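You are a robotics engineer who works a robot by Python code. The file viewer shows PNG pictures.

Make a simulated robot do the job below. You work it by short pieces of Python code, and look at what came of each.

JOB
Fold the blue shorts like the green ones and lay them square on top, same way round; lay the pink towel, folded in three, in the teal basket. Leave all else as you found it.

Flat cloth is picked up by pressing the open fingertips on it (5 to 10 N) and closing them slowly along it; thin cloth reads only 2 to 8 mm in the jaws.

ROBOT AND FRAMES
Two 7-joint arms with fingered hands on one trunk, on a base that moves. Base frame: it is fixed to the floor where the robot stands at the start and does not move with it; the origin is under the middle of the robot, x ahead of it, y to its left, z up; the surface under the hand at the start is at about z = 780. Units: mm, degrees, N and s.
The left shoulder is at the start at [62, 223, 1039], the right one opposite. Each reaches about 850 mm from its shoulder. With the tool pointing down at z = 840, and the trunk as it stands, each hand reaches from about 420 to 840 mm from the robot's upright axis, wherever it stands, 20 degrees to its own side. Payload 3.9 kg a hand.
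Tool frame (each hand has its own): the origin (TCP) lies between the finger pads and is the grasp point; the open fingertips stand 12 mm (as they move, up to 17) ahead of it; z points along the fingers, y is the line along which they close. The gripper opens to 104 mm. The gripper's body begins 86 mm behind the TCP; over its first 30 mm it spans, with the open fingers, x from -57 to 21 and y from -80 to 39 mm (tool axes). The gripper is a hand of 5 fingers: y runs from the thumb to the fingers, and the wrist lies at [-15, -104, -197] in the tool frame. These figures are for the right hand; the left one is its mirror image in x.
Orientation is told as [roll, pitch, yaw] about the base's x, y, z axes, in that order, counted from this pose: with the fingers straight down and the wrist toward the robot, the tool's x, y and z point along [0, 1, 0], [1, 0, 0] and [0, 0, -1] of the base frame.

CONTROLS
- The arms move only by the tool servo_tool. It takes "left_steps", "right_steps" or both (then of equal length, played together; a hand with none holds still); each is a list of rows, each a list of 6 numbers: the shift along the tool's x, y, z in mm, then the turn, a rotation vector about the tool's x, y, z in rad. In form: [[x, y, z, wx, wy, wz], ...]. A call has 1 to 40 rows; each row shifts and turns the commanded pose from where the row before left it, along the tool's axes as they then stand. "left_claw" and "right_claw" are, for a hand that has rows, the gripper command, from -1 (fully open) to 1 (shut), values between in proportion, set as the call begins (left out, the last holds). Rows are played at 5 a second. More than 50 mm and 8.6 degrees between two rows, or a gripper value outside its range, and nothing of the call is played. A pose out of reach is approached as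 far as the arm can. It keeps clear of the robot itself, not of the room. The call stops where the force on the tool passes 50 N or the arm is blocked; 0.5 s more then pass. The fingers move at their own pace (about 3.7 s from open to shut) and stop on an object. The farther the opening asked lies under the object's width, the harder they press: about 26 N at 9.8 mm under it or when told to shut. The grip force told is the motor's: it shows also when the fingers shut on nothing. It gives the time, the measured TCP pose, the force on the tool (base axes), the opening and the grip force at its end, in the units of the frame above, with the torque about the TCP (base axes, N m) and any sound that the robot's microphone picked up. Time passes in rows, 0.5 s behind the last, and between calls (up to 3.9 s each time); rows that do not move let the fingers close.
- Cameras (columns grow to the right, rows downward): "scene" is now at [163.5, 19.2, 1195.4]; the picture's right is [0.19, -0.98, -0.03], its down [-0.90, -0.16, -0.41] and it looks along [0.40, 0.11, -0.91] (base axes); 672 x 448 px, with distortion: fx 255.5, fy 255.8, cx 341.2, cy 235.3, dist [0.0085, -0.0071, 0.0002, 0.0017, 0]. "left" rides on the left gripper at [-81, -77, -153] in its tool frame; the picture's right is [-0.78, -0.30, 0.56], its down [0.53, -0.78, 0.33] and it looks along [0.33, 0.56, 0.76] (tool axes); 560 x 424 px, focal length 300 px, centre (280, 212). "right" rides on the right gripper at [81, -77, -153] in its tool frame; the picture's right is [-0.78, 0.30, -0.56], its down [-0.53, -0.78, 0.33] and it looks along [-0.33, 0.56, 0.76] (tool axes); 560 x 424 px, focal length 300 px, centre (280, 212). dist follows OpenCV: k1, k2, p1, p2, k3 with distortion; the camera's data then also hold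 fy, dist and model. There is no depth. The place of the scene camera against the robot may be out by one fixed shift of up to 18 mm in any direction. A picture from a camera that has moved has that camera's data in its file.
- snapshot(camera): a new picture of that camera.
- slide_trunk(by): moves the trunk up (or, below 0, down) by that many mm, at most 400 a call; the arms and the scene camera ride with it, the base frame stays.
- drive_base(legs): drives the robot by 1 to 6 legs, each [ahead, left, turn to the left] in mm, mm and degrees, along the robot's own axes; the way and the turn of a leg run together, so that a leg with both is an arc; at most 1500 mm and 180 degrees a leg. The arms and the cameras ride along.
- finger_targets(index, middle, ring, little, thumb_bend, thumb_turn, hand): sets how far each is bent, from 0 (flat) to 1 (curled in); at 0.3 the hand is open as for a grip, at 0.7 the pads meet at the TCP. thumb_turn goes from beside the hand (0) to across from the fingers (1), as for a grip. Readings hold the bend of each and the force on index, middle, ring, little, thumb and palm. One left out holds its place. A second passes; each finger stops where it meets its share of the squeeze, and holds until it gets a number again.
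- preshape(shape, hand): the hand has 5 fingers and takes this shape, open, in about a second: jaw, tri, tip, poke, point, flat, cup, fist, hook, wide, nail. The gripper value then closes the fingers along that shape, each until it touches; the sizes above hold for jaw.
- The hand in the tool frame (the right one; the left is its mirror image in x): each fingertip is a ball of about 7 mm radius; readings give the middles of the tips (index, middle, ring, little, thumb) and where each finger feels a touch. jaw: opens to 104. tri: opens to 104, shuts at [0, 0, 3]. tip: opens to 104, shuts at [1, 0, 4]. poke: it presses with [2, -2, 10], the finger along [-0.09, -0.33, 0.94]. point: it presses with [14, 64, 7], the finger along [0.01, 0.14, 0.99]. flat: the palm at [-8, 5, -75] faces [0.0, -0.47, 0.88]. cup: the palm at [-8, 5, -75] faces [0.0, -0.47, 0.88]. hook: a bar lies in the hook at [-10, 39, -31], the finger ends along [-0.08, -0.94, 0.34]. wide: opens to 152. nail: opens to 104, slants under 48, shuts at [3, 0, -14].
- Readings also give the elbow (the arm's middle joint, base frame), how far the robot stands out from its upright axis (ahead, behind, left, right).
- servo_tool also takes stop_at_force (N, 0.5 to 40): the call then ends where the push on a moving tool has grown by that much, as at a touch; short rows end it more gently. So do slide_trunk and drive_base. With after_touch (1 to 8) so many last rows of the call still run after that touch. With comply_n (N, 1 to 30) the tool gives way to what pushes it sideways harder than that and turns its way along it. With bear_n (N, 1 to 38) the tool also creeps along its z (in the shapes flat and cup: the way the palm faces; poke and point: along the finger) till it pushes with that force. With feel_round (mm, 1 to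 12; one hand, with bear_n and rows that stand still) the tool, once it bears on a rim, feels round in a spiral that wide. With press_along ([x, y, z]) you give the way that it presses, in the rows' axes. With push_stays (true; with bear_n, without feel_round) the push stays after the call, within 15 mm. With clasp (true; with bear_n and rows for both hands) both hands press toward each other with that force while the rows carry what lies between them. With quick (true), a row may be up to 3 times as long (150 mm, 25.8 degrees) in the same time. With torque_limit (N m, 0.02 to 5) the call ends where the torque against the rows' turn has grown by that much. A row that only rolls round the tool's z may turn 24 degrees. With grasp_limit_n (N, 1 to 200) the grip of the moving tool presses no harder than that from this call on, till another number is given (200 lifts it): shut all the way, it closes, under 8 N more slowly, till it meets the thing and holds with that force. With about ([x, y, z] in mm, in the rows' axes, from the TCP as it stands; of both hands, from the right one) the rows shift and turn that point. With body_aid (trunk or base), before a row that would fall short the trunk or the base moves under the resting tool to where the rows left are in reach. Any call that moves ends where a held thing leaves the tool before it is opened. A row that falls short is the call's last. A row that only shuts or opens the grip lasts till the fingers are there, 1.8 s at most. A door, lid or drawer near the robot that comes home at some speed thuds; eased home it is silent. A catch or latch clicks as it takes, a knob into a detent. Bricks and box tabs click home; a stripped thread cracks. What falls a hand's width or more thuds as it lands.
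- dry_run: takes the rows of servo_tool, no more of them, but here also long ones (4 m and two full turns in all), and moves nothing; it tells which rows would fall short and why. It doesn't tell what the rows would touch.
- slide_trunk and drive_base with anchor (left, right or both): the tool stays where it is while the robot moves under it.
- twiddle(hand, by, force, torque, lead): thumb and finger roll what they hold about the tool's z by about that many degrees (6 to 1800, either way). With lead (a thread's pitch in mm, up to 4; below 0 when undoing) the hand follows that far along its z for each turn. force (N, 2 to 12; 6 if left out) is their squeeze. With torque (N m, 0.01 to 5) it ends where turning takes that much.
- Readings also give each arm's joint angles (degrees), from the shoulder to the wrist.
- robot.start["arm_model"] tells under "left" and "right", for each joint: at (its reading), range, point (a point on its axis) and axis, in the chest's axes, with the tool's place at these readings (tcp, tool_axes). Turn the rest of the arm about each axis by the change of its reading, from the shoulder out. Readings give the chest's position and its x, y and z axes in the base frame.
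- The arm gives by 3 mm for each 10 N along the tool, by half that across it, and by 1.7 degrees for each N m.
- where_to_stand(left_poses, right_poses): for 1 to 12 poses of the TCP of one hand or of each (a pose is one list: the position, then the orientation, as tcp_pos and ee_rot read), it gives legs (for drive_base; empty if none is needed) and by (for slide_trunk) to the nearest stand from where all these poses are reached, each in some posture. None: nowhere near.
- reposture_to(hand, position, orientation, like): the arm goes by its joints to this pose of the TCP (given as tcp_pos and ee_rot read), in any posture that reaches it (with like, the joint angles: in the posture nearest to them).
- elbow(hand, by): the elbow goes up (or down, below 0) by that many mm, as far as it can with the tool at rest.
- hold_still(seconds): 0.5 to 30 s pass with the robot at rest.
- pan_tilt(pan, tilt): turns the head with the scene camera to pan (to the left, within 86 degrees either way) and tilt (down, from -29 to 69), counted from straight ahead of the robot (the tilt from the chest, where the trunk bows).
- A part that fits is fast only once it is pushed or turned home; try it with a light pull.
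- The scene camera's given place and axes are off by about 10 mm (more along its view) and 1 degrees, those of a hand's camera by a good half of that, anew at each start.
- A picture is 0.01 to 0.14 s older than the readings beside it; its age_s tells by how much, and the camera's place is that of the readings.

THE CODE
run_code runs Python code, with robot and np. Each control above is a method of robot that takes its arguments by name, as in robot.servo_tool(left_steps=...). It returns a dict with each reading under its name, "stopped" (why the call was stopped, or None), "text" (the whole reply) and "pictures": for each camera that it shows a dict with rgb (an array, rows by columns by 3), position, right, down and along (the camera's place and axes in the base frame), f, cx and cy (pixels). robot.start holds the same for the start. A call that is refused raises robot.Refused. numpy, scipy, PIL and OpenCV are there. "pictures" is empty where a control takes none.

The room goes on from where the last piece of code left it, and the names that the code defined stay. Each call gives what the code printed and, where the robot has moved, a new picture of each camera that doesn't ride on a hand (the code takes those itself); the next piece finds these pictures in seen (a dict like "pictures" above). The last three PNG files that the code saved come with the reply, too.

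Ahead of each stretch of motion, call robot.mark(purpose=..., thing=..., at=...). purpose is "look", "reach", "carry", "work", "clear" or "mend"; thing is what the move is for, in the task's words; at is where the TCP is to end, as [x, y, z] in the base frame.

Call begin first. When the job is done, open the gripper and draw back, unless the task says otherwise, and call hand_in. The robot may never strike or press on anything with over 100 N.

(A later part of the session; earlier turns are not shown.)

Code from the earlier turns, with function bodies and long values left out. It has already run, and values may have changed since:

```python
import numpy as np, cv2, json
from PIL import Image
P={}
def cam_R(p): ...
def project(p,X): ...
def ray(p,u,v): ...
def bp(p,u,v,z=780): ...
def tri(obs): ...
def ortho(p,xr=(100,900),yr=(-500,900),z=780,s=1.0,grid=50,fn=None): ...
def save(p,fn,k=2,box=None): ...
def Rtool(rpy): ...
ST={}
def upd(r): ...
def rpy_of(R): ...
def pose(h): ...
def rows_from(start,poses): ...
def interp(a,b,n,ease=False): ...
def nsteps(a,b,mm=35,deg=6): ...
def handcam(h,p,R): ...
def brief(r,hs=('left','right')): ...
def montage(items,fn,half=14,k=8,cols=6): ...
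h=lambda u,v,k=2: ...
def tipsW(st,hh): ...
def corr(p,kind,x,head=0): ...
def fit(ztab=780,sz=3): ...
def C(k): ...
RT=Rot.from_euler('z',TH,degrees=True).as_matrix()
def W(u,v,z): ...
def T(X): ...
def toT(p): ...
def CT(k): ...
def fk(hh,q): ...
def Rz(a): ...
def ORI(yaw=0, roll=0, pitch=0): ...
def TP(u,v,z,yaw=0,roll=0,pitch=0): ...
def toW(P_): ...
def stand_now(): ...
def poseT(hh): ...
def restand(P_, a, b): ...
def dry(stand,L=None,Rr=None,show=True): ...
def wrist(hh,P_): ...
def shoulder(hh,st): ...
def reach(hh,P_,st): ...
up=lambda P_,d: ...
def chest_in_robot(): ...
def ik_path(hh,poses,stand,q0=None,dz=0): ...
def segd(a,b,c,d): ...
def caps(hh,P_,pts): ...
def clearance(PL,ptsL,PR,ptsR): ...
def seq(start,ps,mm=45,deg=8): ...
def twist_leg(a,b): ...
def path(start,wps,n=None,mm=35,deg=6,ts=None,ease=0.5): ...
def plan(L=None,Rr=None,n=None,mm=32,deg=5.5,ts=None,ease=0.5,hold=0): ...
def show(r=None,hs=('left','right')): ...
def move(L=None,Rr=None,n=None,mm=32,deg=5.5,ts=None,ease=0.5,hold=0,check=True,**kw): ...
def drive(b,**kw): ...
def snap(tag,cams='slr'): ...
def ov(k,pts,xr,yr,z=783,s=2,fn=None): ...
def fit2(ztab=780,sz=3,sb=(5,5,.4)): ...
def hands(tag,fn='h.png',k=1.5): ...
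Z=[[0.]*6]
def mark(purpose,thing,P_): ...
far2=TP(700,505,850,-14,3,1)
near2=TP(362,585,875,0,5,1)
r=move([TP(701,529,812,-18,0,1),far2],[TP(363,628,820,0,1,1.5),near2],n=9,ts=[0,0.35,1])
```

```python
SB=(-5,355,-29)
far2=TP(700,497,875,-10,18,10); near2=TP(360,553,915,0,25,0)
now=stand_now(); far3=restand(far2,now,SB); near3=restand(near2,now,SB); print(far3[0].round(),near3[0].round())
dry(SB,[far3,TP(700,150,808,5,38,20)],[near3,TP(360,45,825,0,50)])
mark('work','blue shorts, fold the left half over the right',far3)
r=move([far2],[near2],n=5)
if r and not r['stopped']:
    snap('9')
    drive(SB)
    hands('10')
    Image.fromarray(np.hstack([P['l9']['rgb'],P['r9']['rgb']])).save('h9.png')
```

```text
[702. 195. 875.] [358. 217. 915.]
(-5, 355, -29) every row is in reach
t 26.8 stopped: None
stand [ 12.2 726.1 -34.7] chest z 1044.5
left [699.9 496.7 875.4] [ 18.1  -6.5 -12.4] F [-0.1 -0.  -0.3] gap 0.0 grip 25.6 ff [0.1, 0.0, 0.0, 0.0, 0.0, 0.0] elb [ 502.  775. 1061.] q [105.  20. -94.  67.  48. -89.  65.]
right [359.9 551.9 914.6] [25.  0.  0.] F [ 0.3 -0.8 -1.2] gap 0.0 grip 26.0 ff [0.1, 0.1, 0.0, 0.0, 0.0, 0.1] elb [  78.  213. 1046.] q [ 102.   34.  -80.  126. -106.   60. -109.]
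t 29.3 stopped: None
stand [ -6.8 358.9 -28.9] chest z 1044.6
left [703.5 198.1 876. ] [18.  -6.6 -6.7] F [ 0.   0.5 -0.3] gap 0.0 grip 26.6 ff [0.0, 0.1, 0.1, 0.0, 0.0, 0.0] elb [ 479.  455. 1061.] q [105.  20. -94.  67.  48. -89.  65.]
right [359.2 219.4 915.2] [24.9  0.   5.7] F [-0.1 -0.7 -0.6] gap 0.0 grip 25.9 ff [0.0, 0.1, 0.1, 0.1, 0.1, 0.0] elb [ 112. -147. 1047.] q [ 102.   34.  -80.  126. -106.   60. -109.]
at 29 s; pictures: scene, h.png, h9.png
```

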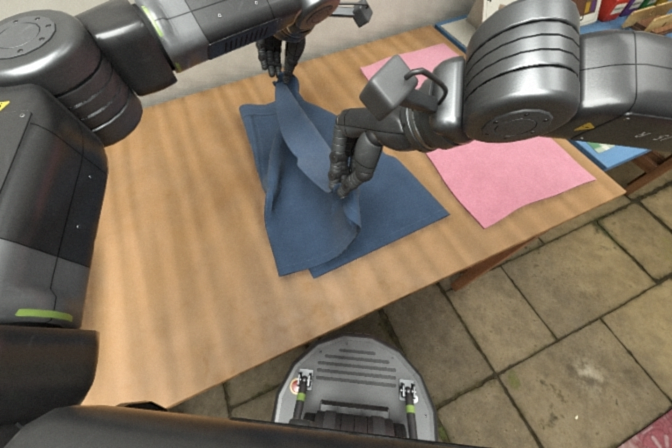

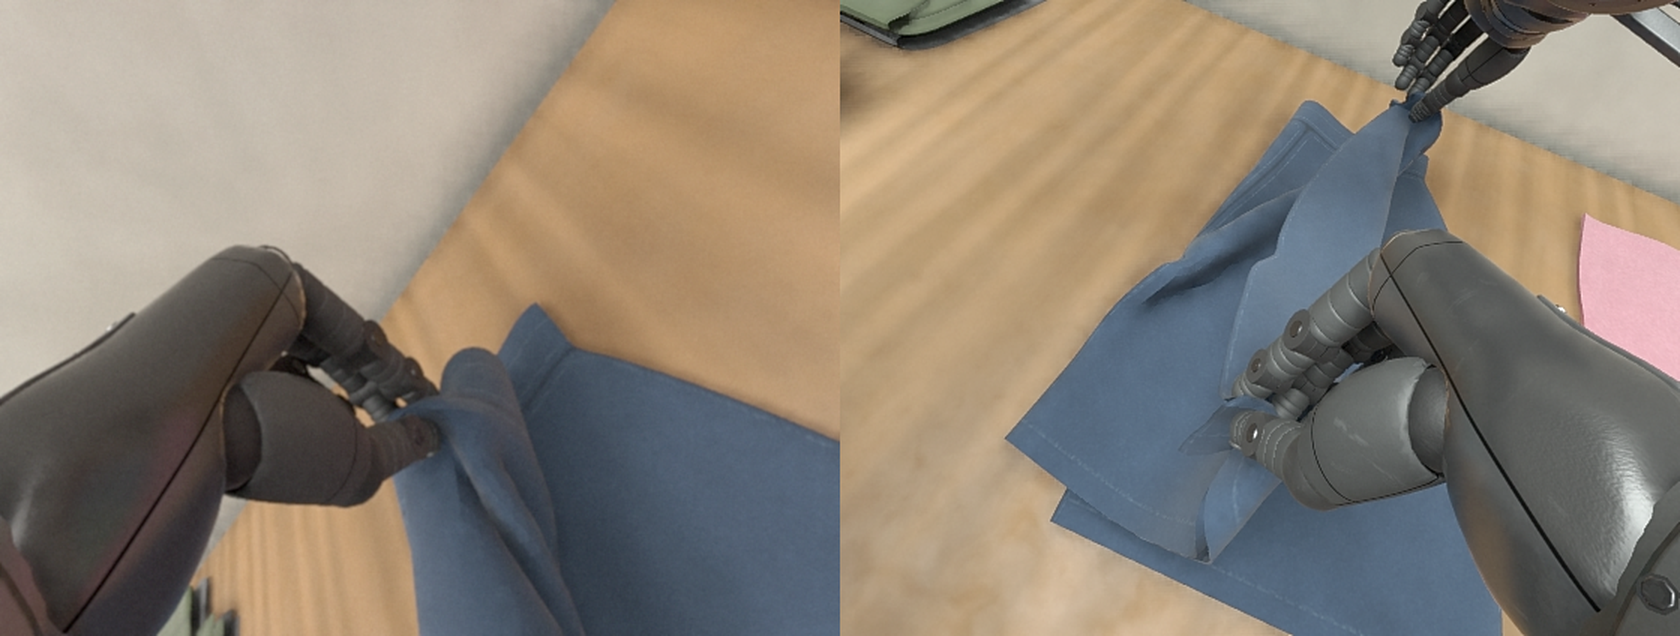

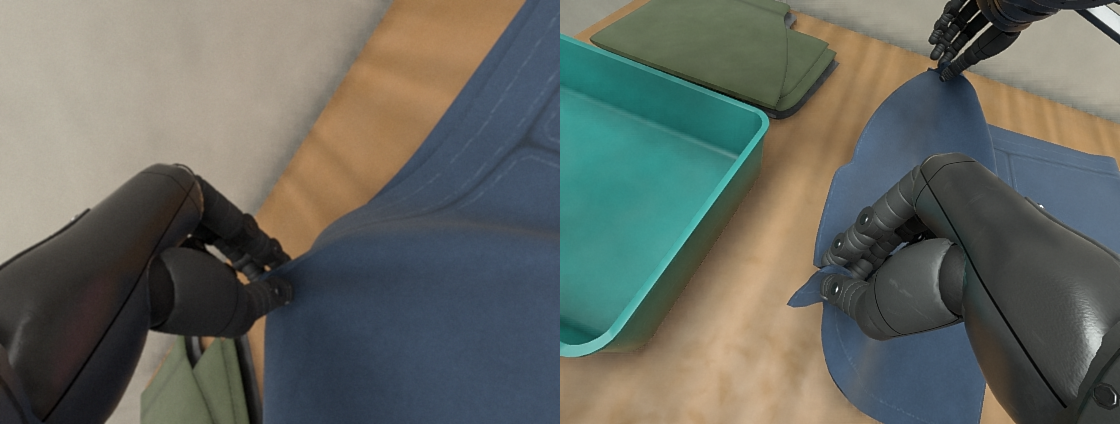

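```python
a=ortho(CT('s10'),(200,900),(-100,500),783,1.3); b=ortho(CT('r10'),(200,900),(-100,500),783,1.3)
Image.fromarray(np.hstack([a,b])).save('o1.png')
ortho(CT('l10'),(550,900),(-50,400),783,2,fn='o2.png')
save(P['s10'],'z.png',4,(210,40,470,290))
```

```text
at 29 s; pictures: o1.png, o2.png, z.png
```

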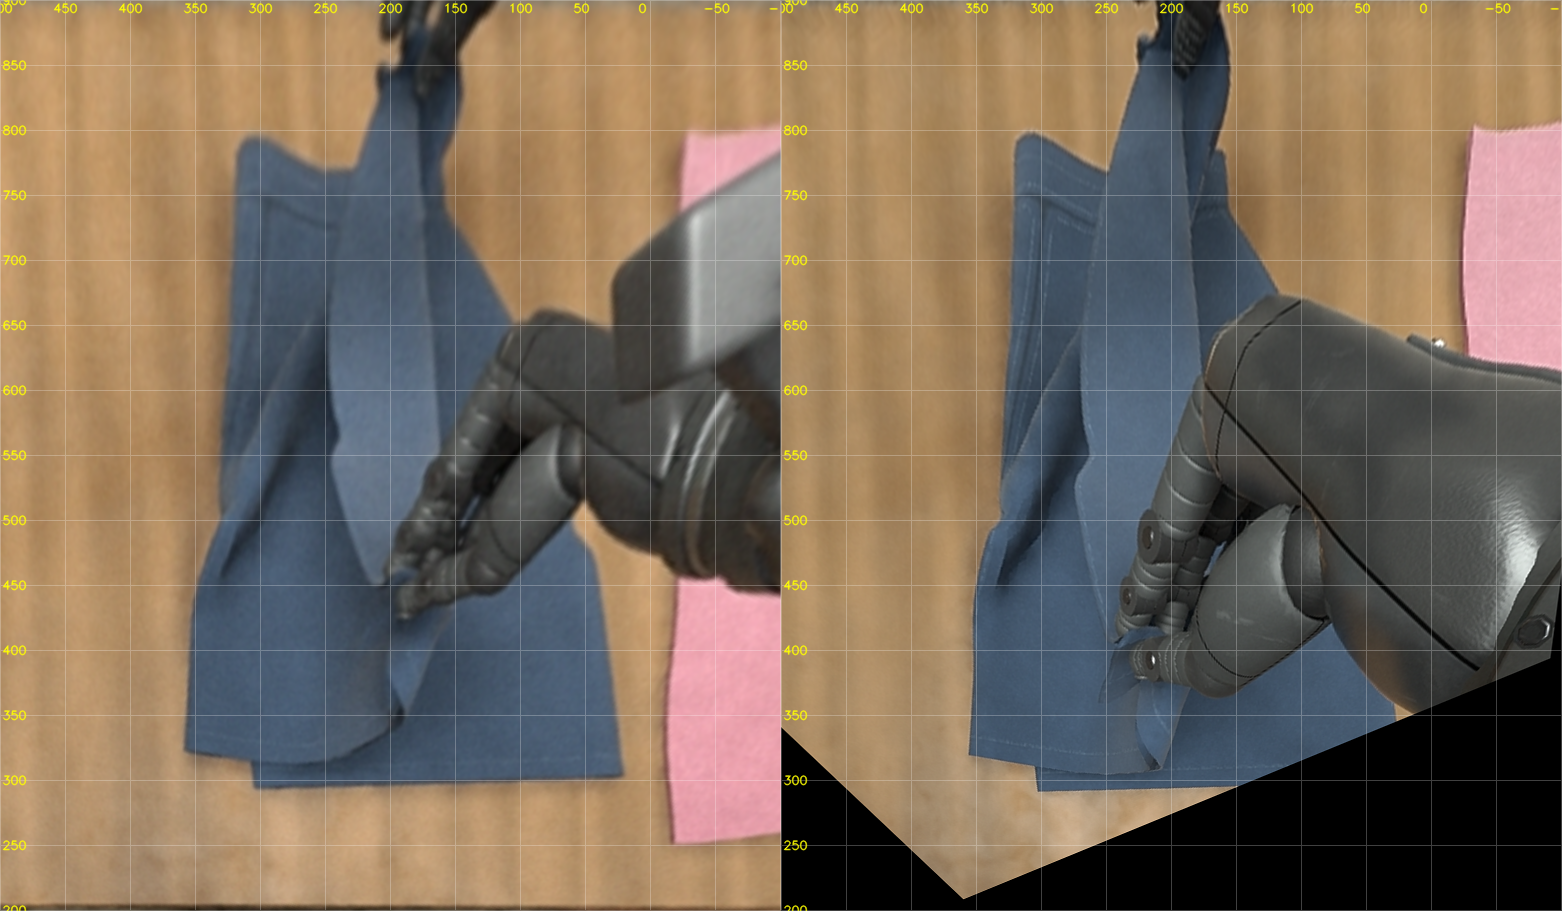

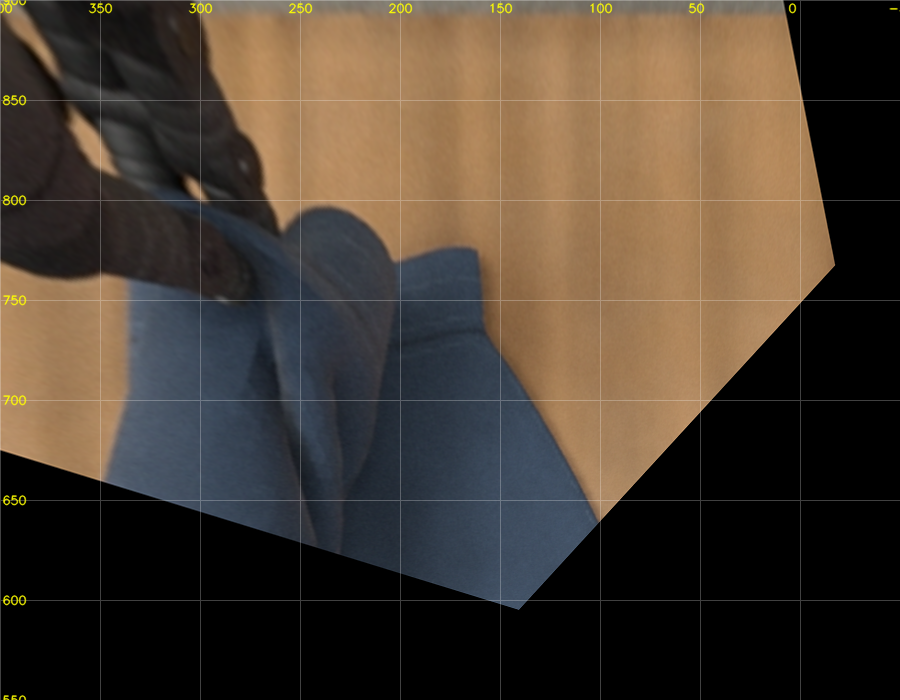

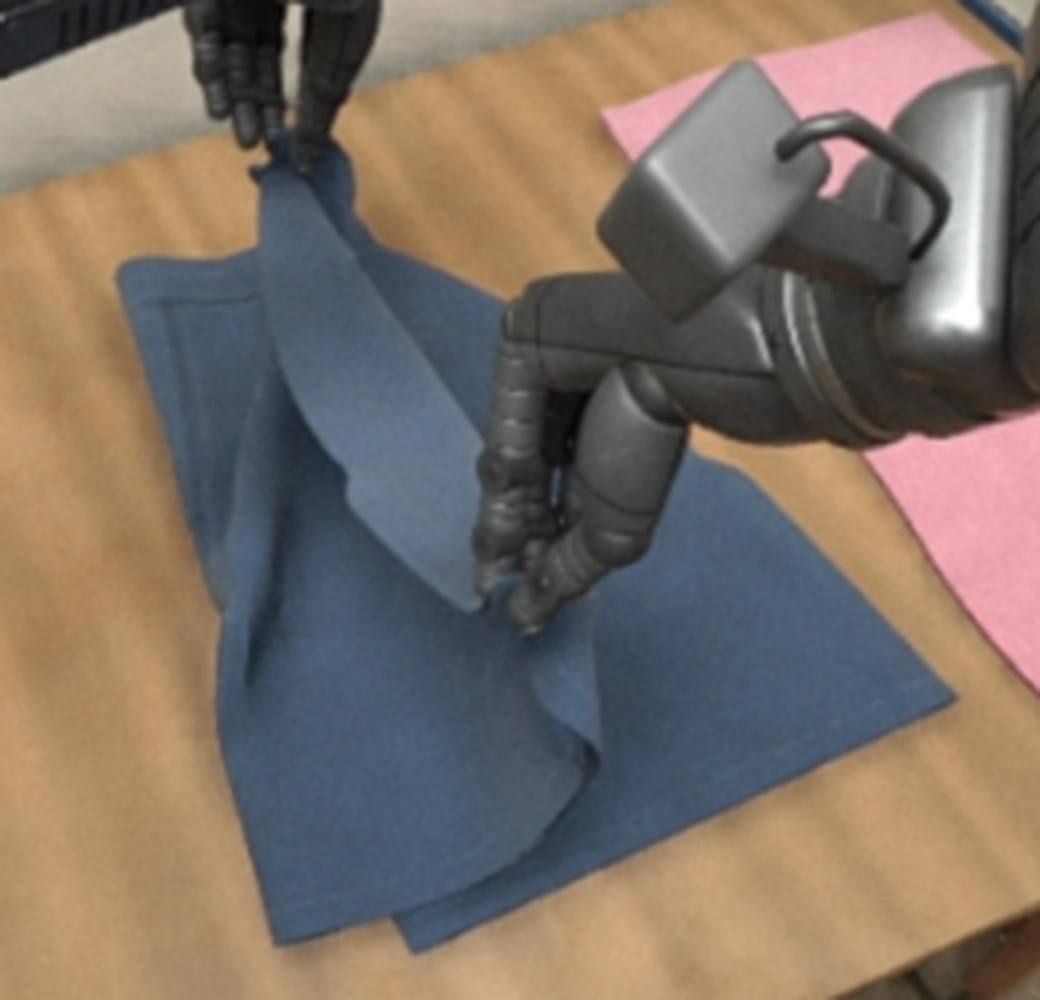

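```python
def t2(*obs):
    X,e=tri([(CT(k),u,v) for k,u,v in obs]); return X.round(1),np.round(e,1).tolist()
print('notch',t2(('s10',296.3,157.6),('r10',273.5,175.5)))
print('top leg inner hem',t2(('s10',278.5,276),('r10',110,292)))
print('fold at waist',t2(('s10',239.5,106),('r10',310,68)))
for hh in('left','right'): print(hh,[T(x).round() for x in tipsW(ST,hh)])
save(P['r10'],'z.png',4,(180,40,440,400))
save(P['r8'],'z2.png',5,(200,200,360,340))
save(P['l10'],'z3.png',5,(220,190,400,350))
```

```text
notch (array([427.2, 256.2, 917.4]), [[2.9, 3.4], [0.5, -8.7]])
top leg inner hem (array([321.2, 356.7, 783.2]), [[1.0, 0.5], [-0.4, -2.1]])
fold at waist (array([764.3, 312.4, 799.4]), [[0.1, 0.9], [0.8, -1.0]])
left [array([709., 192., 870.]), array([710., 210., 877.]), array([706., 225., 883.]), array([706., 234., 900.]), array([695., 199., 871.])]
right [array([360., 227., 914.]), array([362., 211., 906.]), array([362., 195., 903.]), array([365., 175., 907.]), array([346., 220., 913.])]
at 29 s; pictures: z.png, z2.png, z3.png
```

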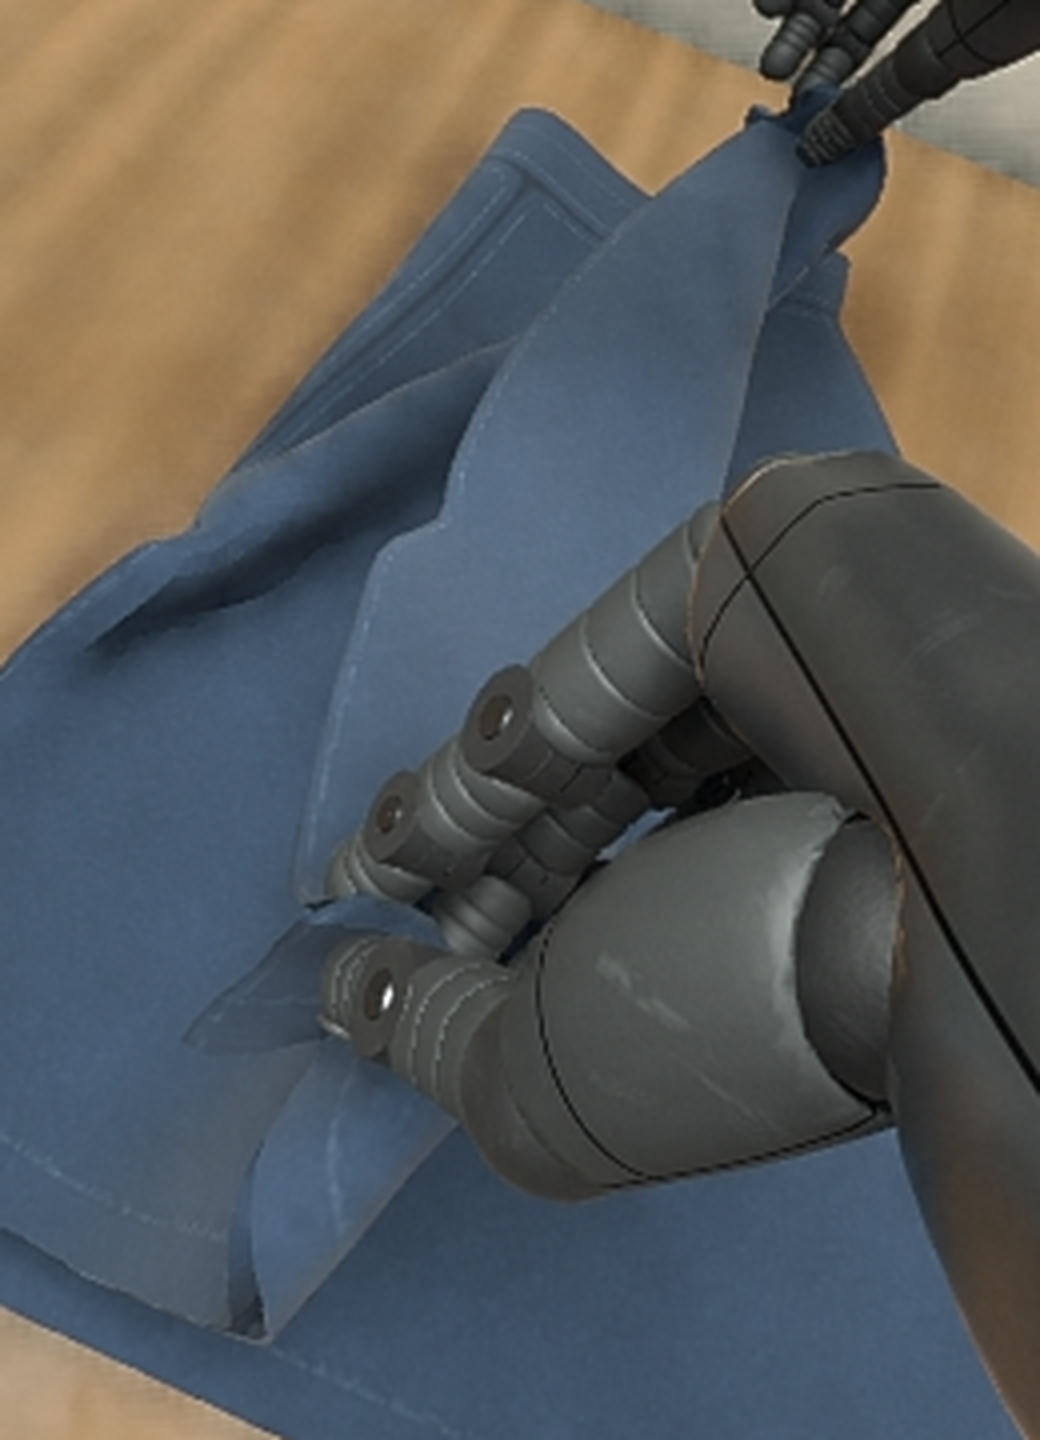

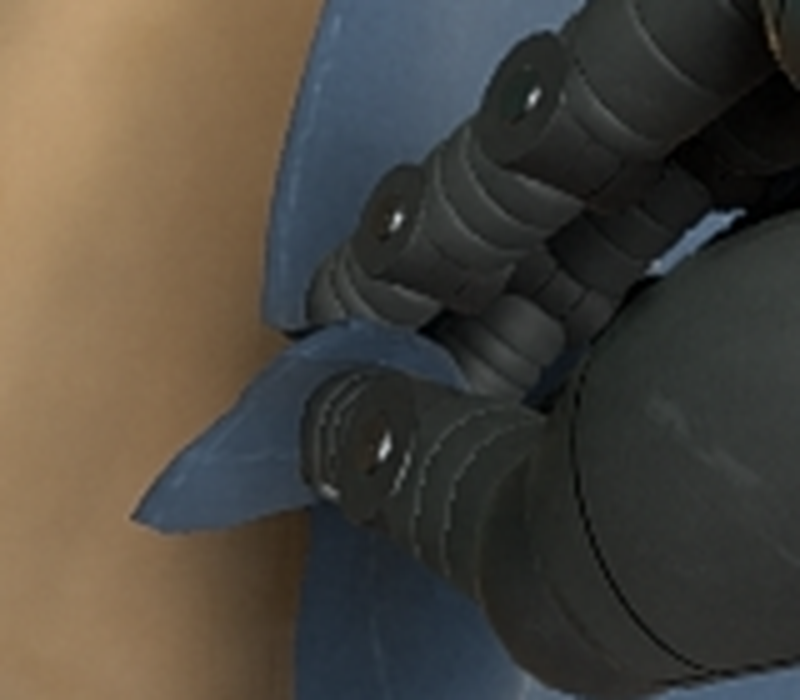

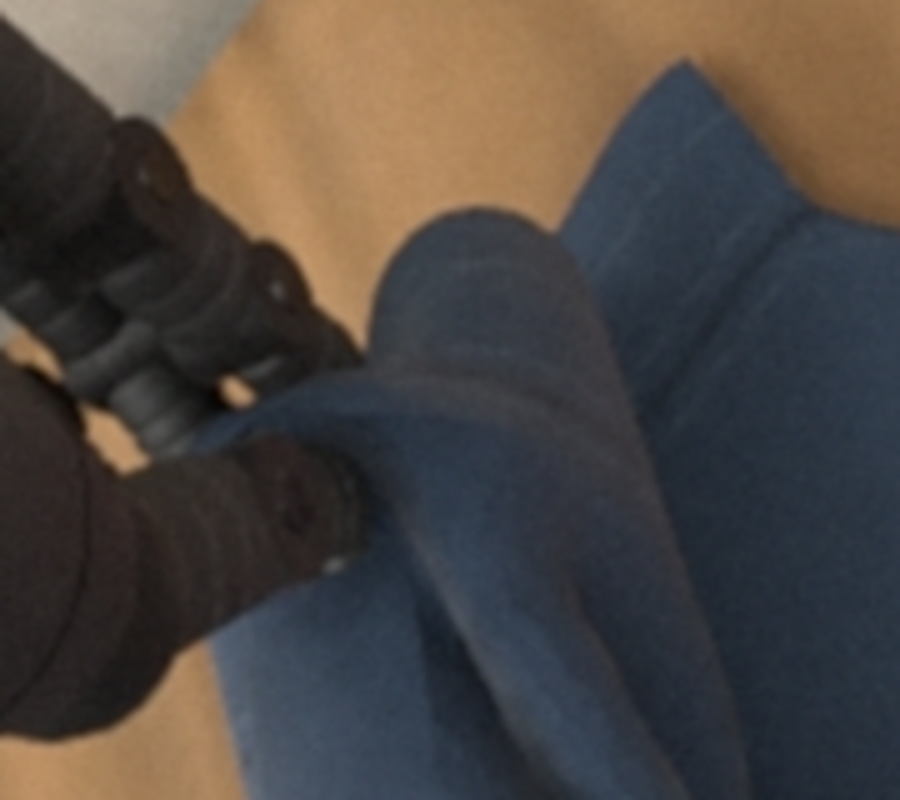

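```python
fa=[TP(704,280,950,-4,28,14),TP(707,368,985,0,35,16)]
ne=[TP(360,262,960,3,38,0),TP(364,312,980,0,48,0)]
mark('mend','blue shorts, bring the fold back onto the centre seam',fa[-1])
r=move(fa,ne,n=9)
hands('11')
a=ortho(CT('s11'),(200,900),(-100,500),783,1.3); b=ortho(CT('r11'),(200,900),(-100,500),783,1.3)
Image.fromarray(np.hstack([a,b])).save('o1.png')
```

```text
t 31.6 stopped: None
stand [ -7.  358.6 -28.9] chest z 1045.6
left [707.5 366.8 984.1] [ 35.9 -12.9  -9.4] F [ 0.1  0.2 -0.6] gap 0.0 grip 26.8 ff [0.0, 0.1, 0.0, 0.0, 0.0, 0.0] elb [ 474.  581. 1112.] q [ 118.   41.  -99.   92.   43. -102.   53.]
right [365.3 310.4 979.5] [48.2 -0.1  0.1] F [ 0.6 -0.7 -1.5] gap 0.0 grip 26.0 ff [0.0, 0.0, 0.1, 0.0, 0.0, 0.1] elb [ 150. -119. 1024.] q [  97.   25.  -73.  126. -113.   53.  -84.]
at 32 s; pictures: scene, h.png, o1.png
```

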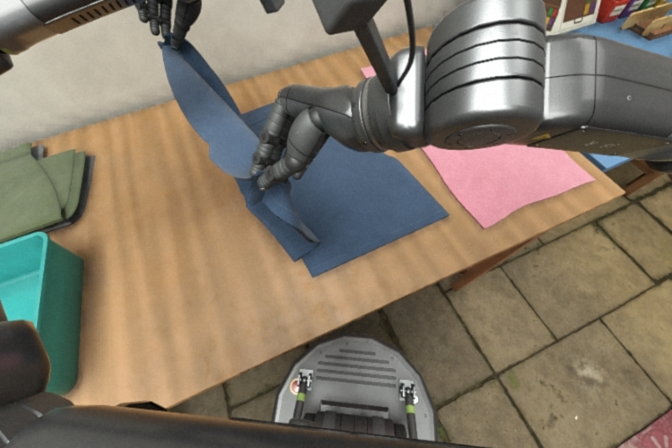

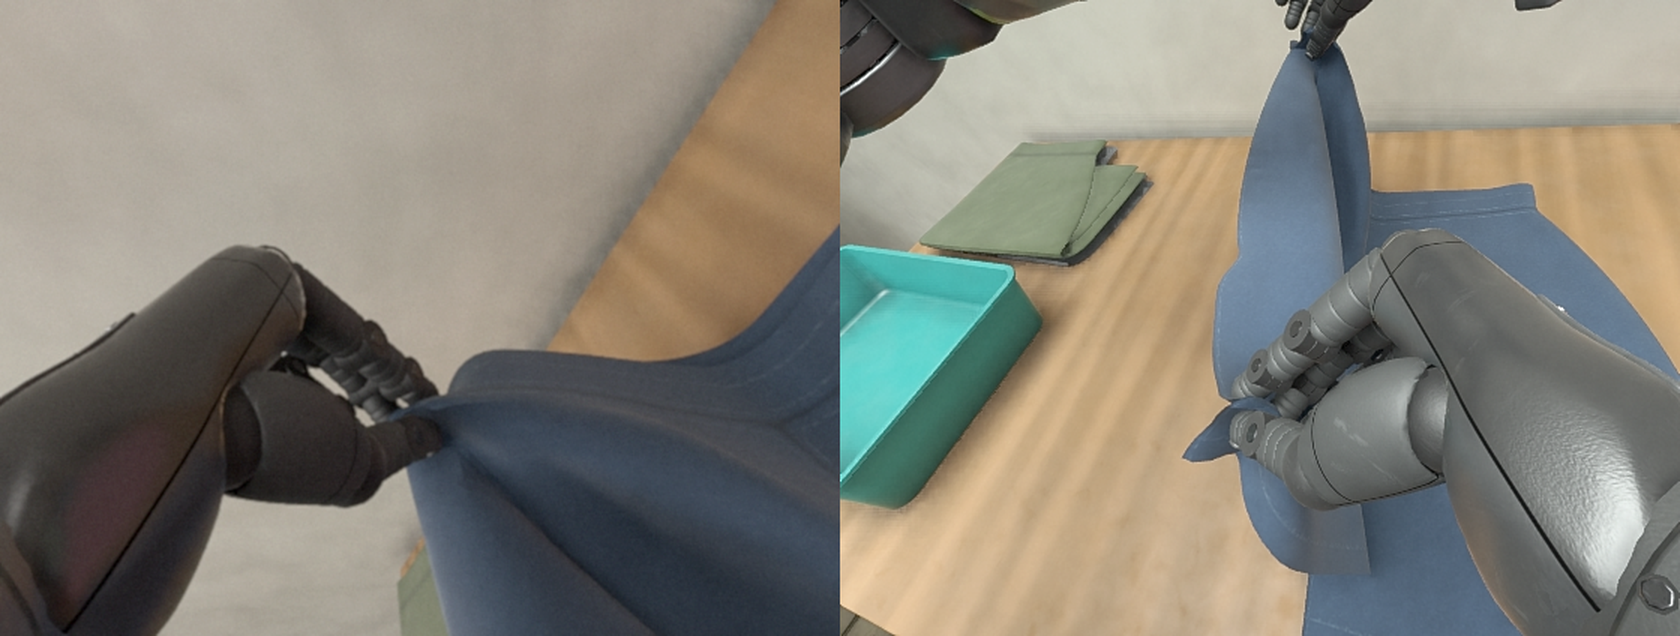

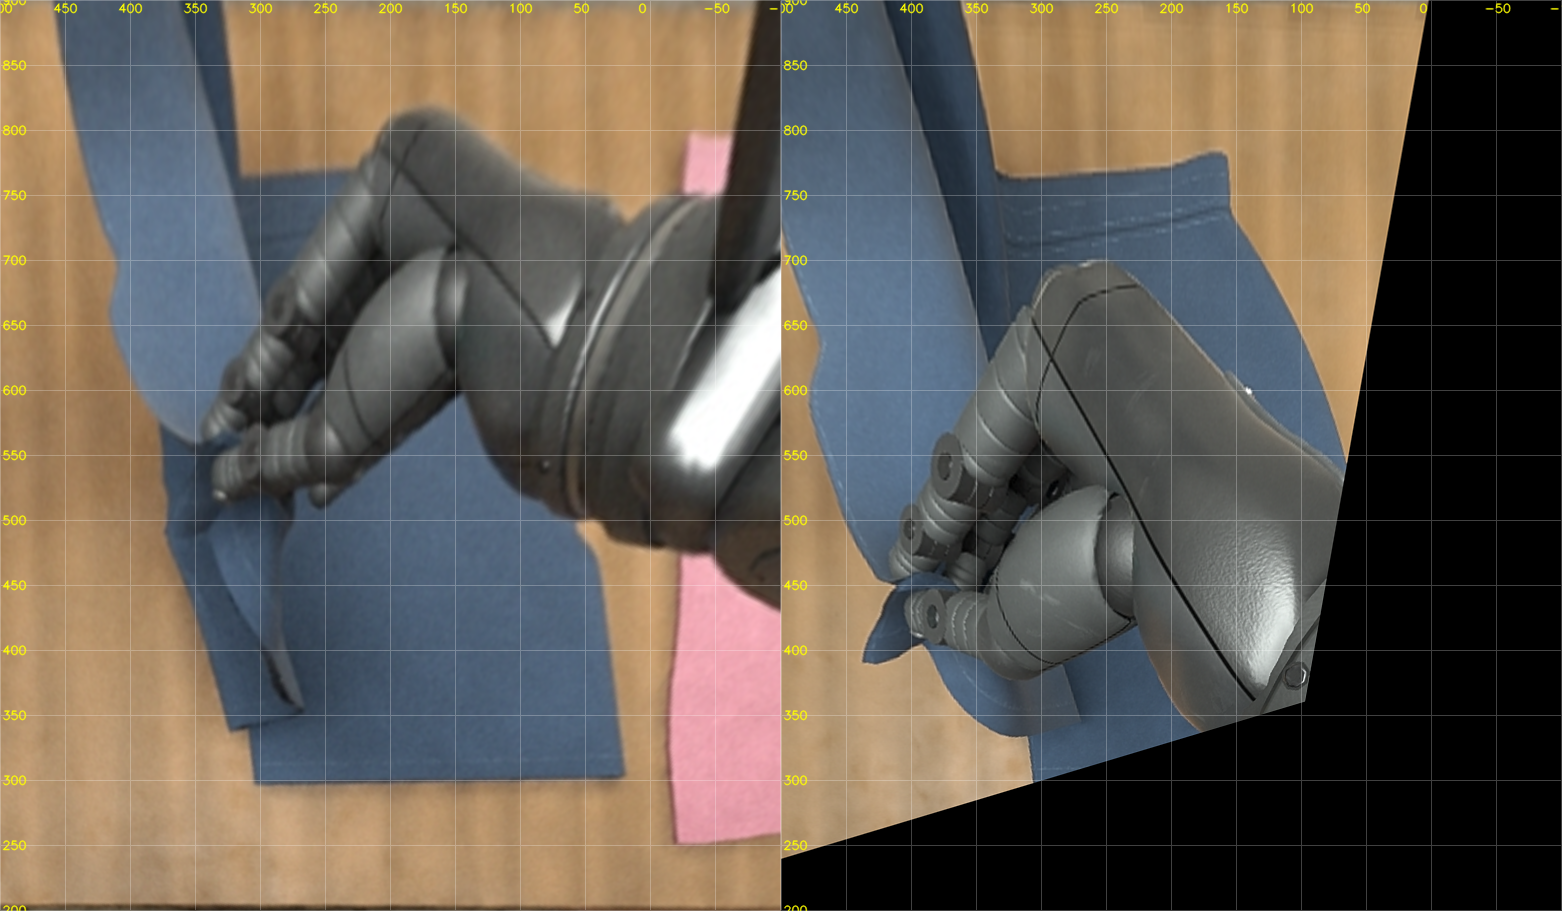

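```python
fa=[TP(706,315,935,0,36,16),TP(704,240,858,0,38,18)]
ne=[TP(364,255,935,0,50,0),TP(362,165,865,0,52,0)]
mark('work','blue shorts, lay the left half on the right',TP(703,195,812))
r=move(fa,ne,n=11)
def look2(tag,xr=(200,900),yr=(-100,500),cams='sr',z=783,s=1.3,fn='o1.png'):
    Image.fromarray(np.hstack([ortho(CT(c+tag),xr,yr,z,s) for c in cams])).save(fn)
hands('12'); look2('12')
```

```text
t 35.0 stopped: None
stand [ -7.  358.6 -28.9] chest z 1044.9
left [704.7 240.8 858.1] [ 39.8 -14.4 -11.1] F [-0.2 -0.4  0.4] gap 0.0 grip 26.2 ff [0.0, 0.1, 0.0, 0.0, 0.0, 0.1] elb [ 478.  448. 1050.] q [ 104.   19. -104.   72.   36.  -98.   64.]
right [361.  165.2 866.2] [51.7  0.3 -0.2] F [ 0.5 -0.7 -1.7] gap 0.0 grip 26.1 ff [0.0, 0.0, 0.0, 0.0, 0.0, 0.0] elb [  12. -179.  968.] q [  81.   51.  -79.  122.  -94.   33. -125.]
at 35 s; pictures: scene, h.png, o1.png
```

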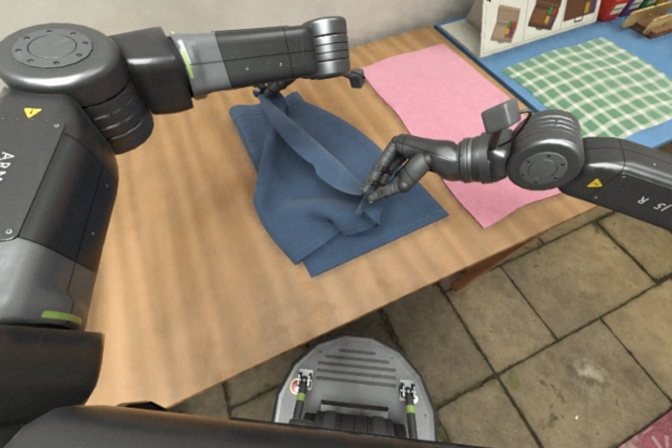

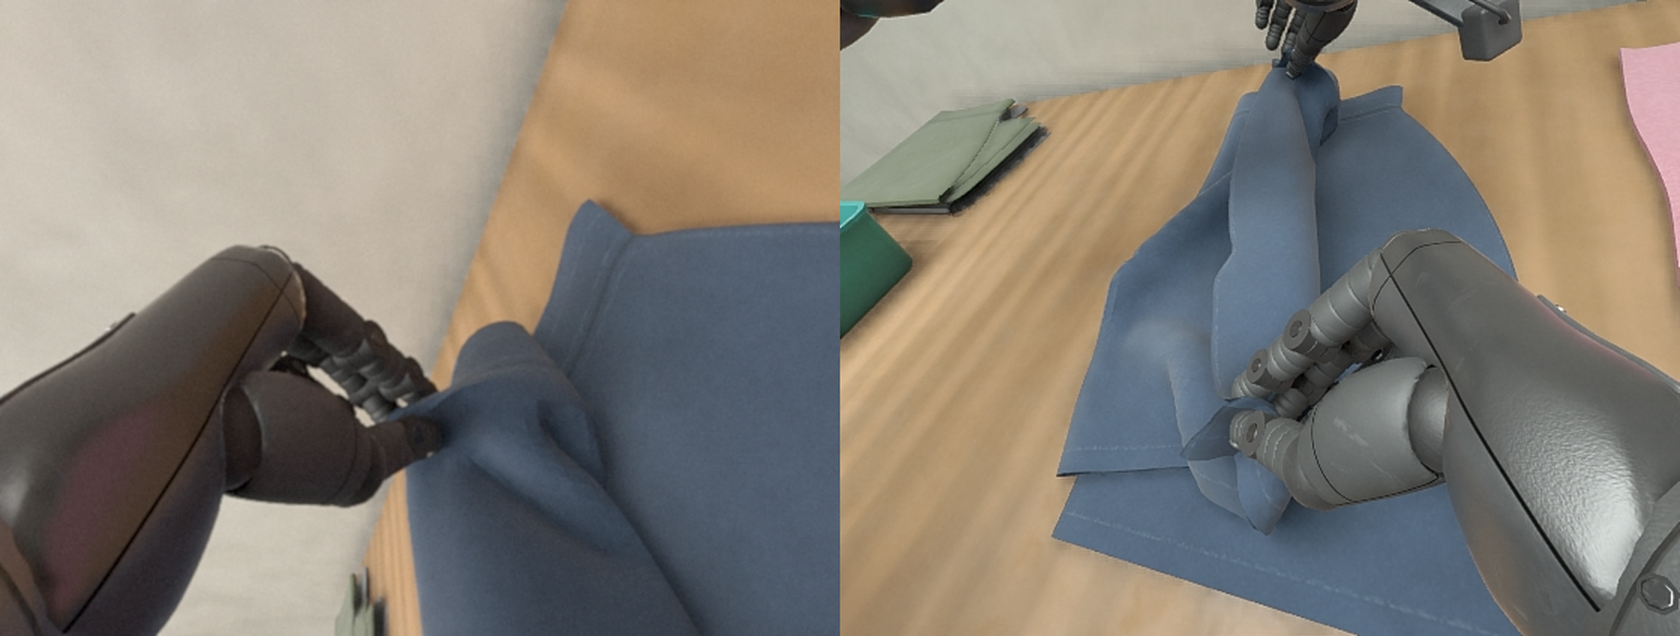

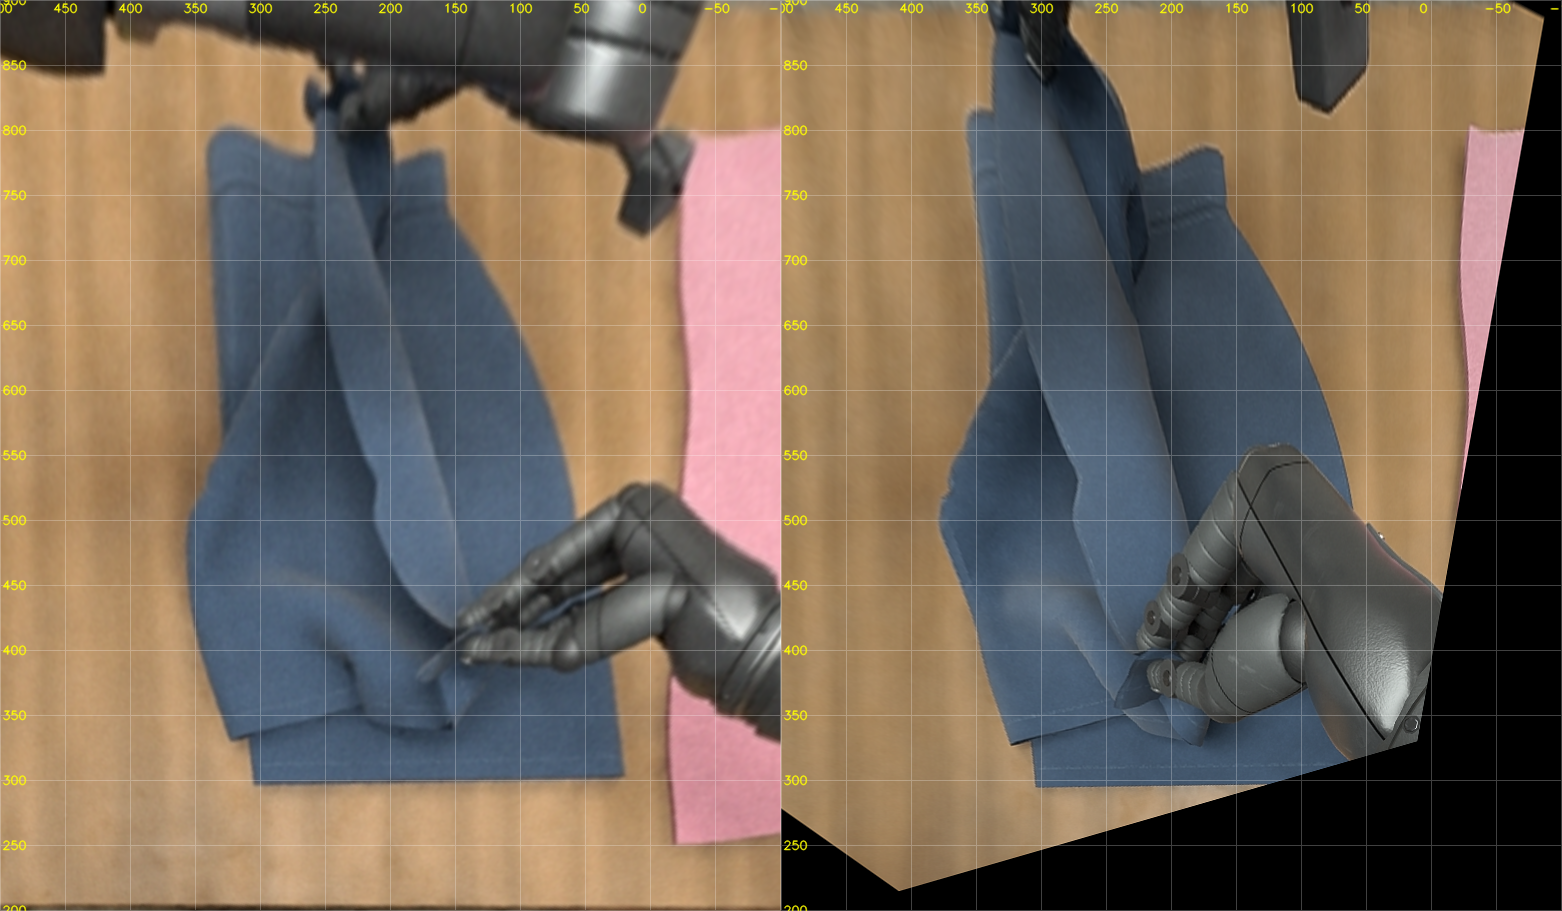

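```python
def campos(hh,P_): return P_[0]+P_[1]@np.array([-81 if hh=='left' else 81,-77,-153])
fa=[TP(698,192,815,0,33,12)]
ne=[TP(358,105,845,0,52,0),TP(354,68,830,0,52,0)]
print(campos('left',poseT('left')),campos('left',fa[0]),wrist('left',fa[0]),reach('left',fa[0],stand_now()),wrist('right',ne[1]))
r=move(fa,ne,n=8)
hands('13'); look2('13')
```

```text
[584.64754298 101.12818669 902.58533316] [590.87214605  51.27810244 882.97036453] [555.31404643 111.4074271  966.64285624] 578.3242061716938 [250.         -96.47304059 939.46514934]
t 37.0 stopped: None
stand [ -7.  358.6 -28.9] chest z 1045.3
left [697.2 191.2 815.2] [33.5 -9.7 -6.6] F [-0.9 -0.5  0.7] gap 0.0 grip 25.5 ff [0.0, 0.1, 0.0, 0.1, 0.0, 0.1] elb [ 460.  396. 1025.] q [  99.    9. -102.   56.   40.  -93.   64.]
right [354.2  67.9 829.2] [52.2 -0.1 -0.2] F [ 1.8  0.1 -1.6] gap 0.0 grip 26.5 ff [0.0, 0.0, 0.0, 0.0, 0.0, 0.0] elb [ -43. -183.  955.] q [  72.   59.  -72.  110.  -67.   37. -161.]
at 37 s; pictures: scene, h.png, o1.png
```

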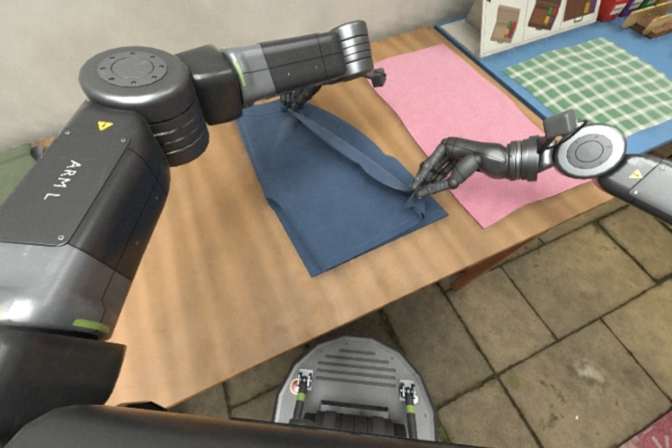

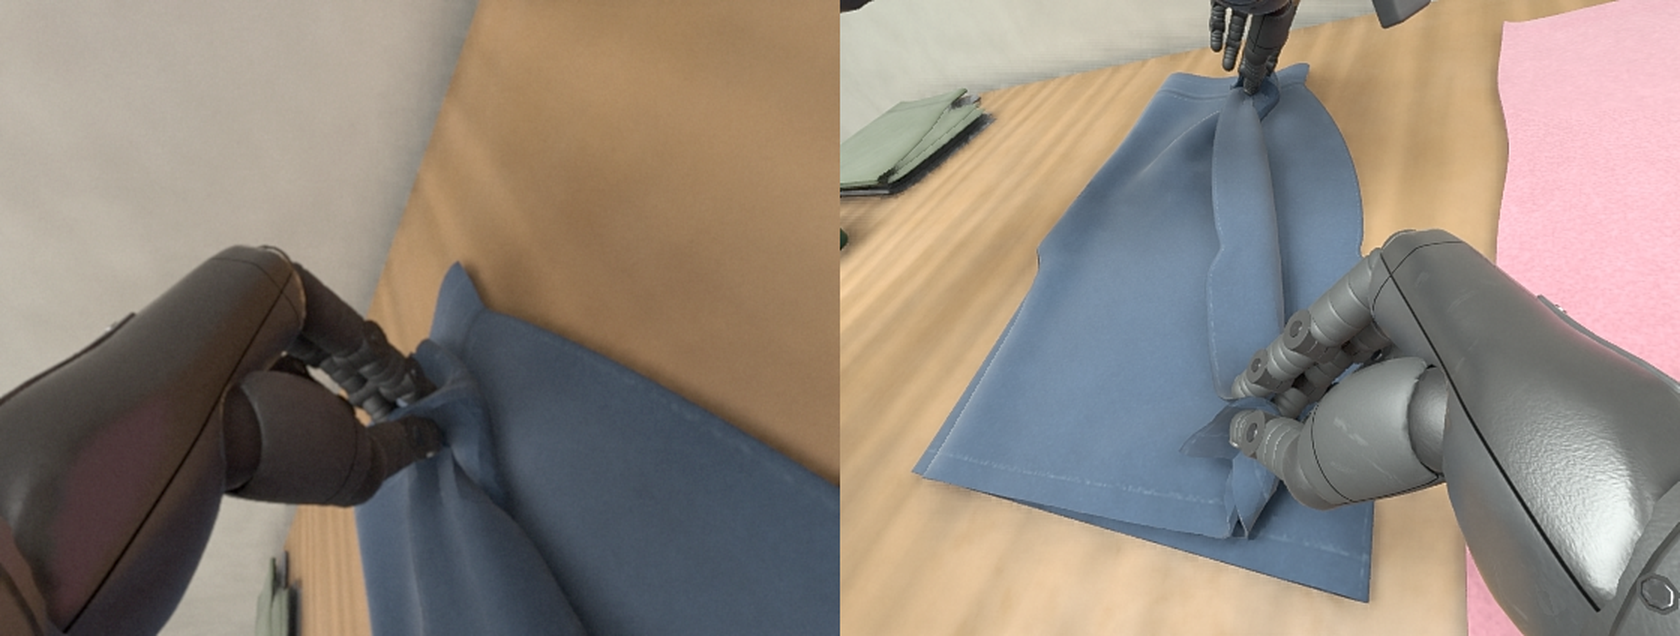

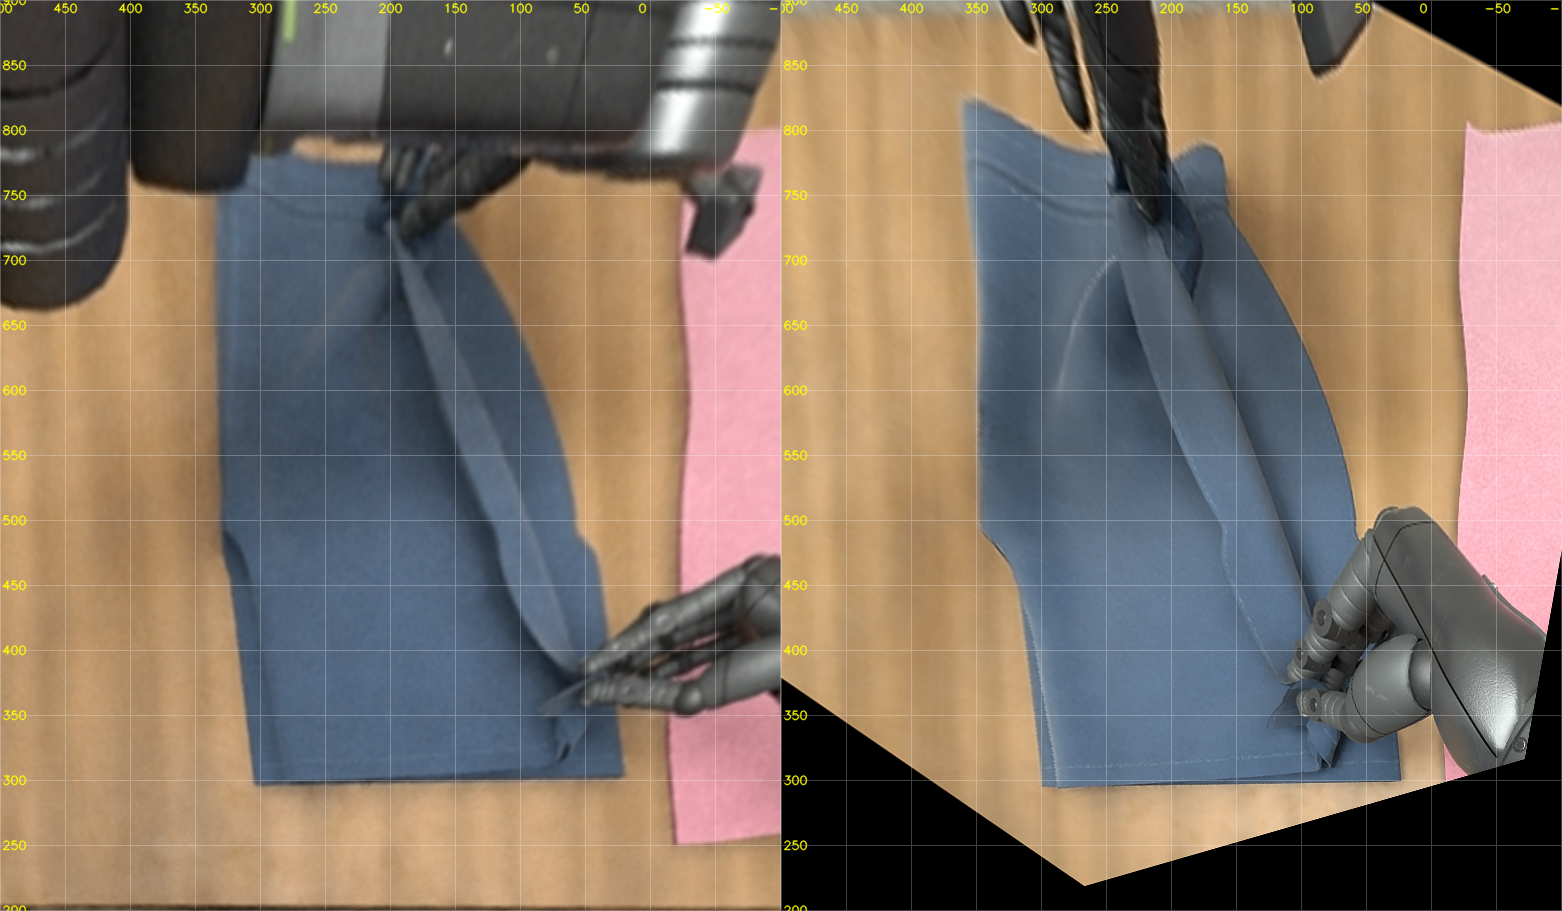

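```python
L0,R0_=poseT('left'),poseT('right')
Lw=[(L0[0]+[0,-45,12],L0[1]),TP(670,135,895,0,18,10)]
Rw=[(R0_[0]+[0,-45,10],R0_[1]),TP(385,0,905,0,25,0)]
st=plan(Lw,Rw,n=9)
print(robot.dry_run(**st)['text'][:200])
st={k:Z*5+v for k,v in st.items()}
mark('clear','blue shorts',Rw[-1])
r=upd(robot.servo_tool(**st,left_claw=0,right_claw=0)); show(r)
hands('14'); look2('14')
```

```text
every row is in reach
left fingertips at the last pose, as now bent (base frame): [[688.0, 33.0, 889.0], [690.0, 51.0, 896.0], [686.0, 65.0, 902.0], [686.0, 76.0, 919.0], [674.0, 42.0, 889.0]]
right f
t 42.0 stopped: None
stand [ -7.  358.6 -28.9] chest z 1044.3
left [670.2 135.5 894.6] [18.5 -9.7 -3.4] F [-0.2  0.1  0. ] gap 52.5 grip 0.1 ff [0.0, 0.0, 0.0, 0.1, 0.1, 0.0] elb [ 458.  391. 1059.] q [104.   8. -91.  60.  44. -96.  69.]
right [385.    0.4 905.2] [24.8  0.   0.1] F [-0.1 -0.7 -0.7] gap 51.8 grip 0.1 ff [0.0, 0.0, 0.0, 0.0, 0.0, 0.0] elb [  -3. -189. 1020.] q [  94.   55.  -74.  107.  -85.   58. -150.]
at 42 s; pictures: scene, h.png, o1.png
```

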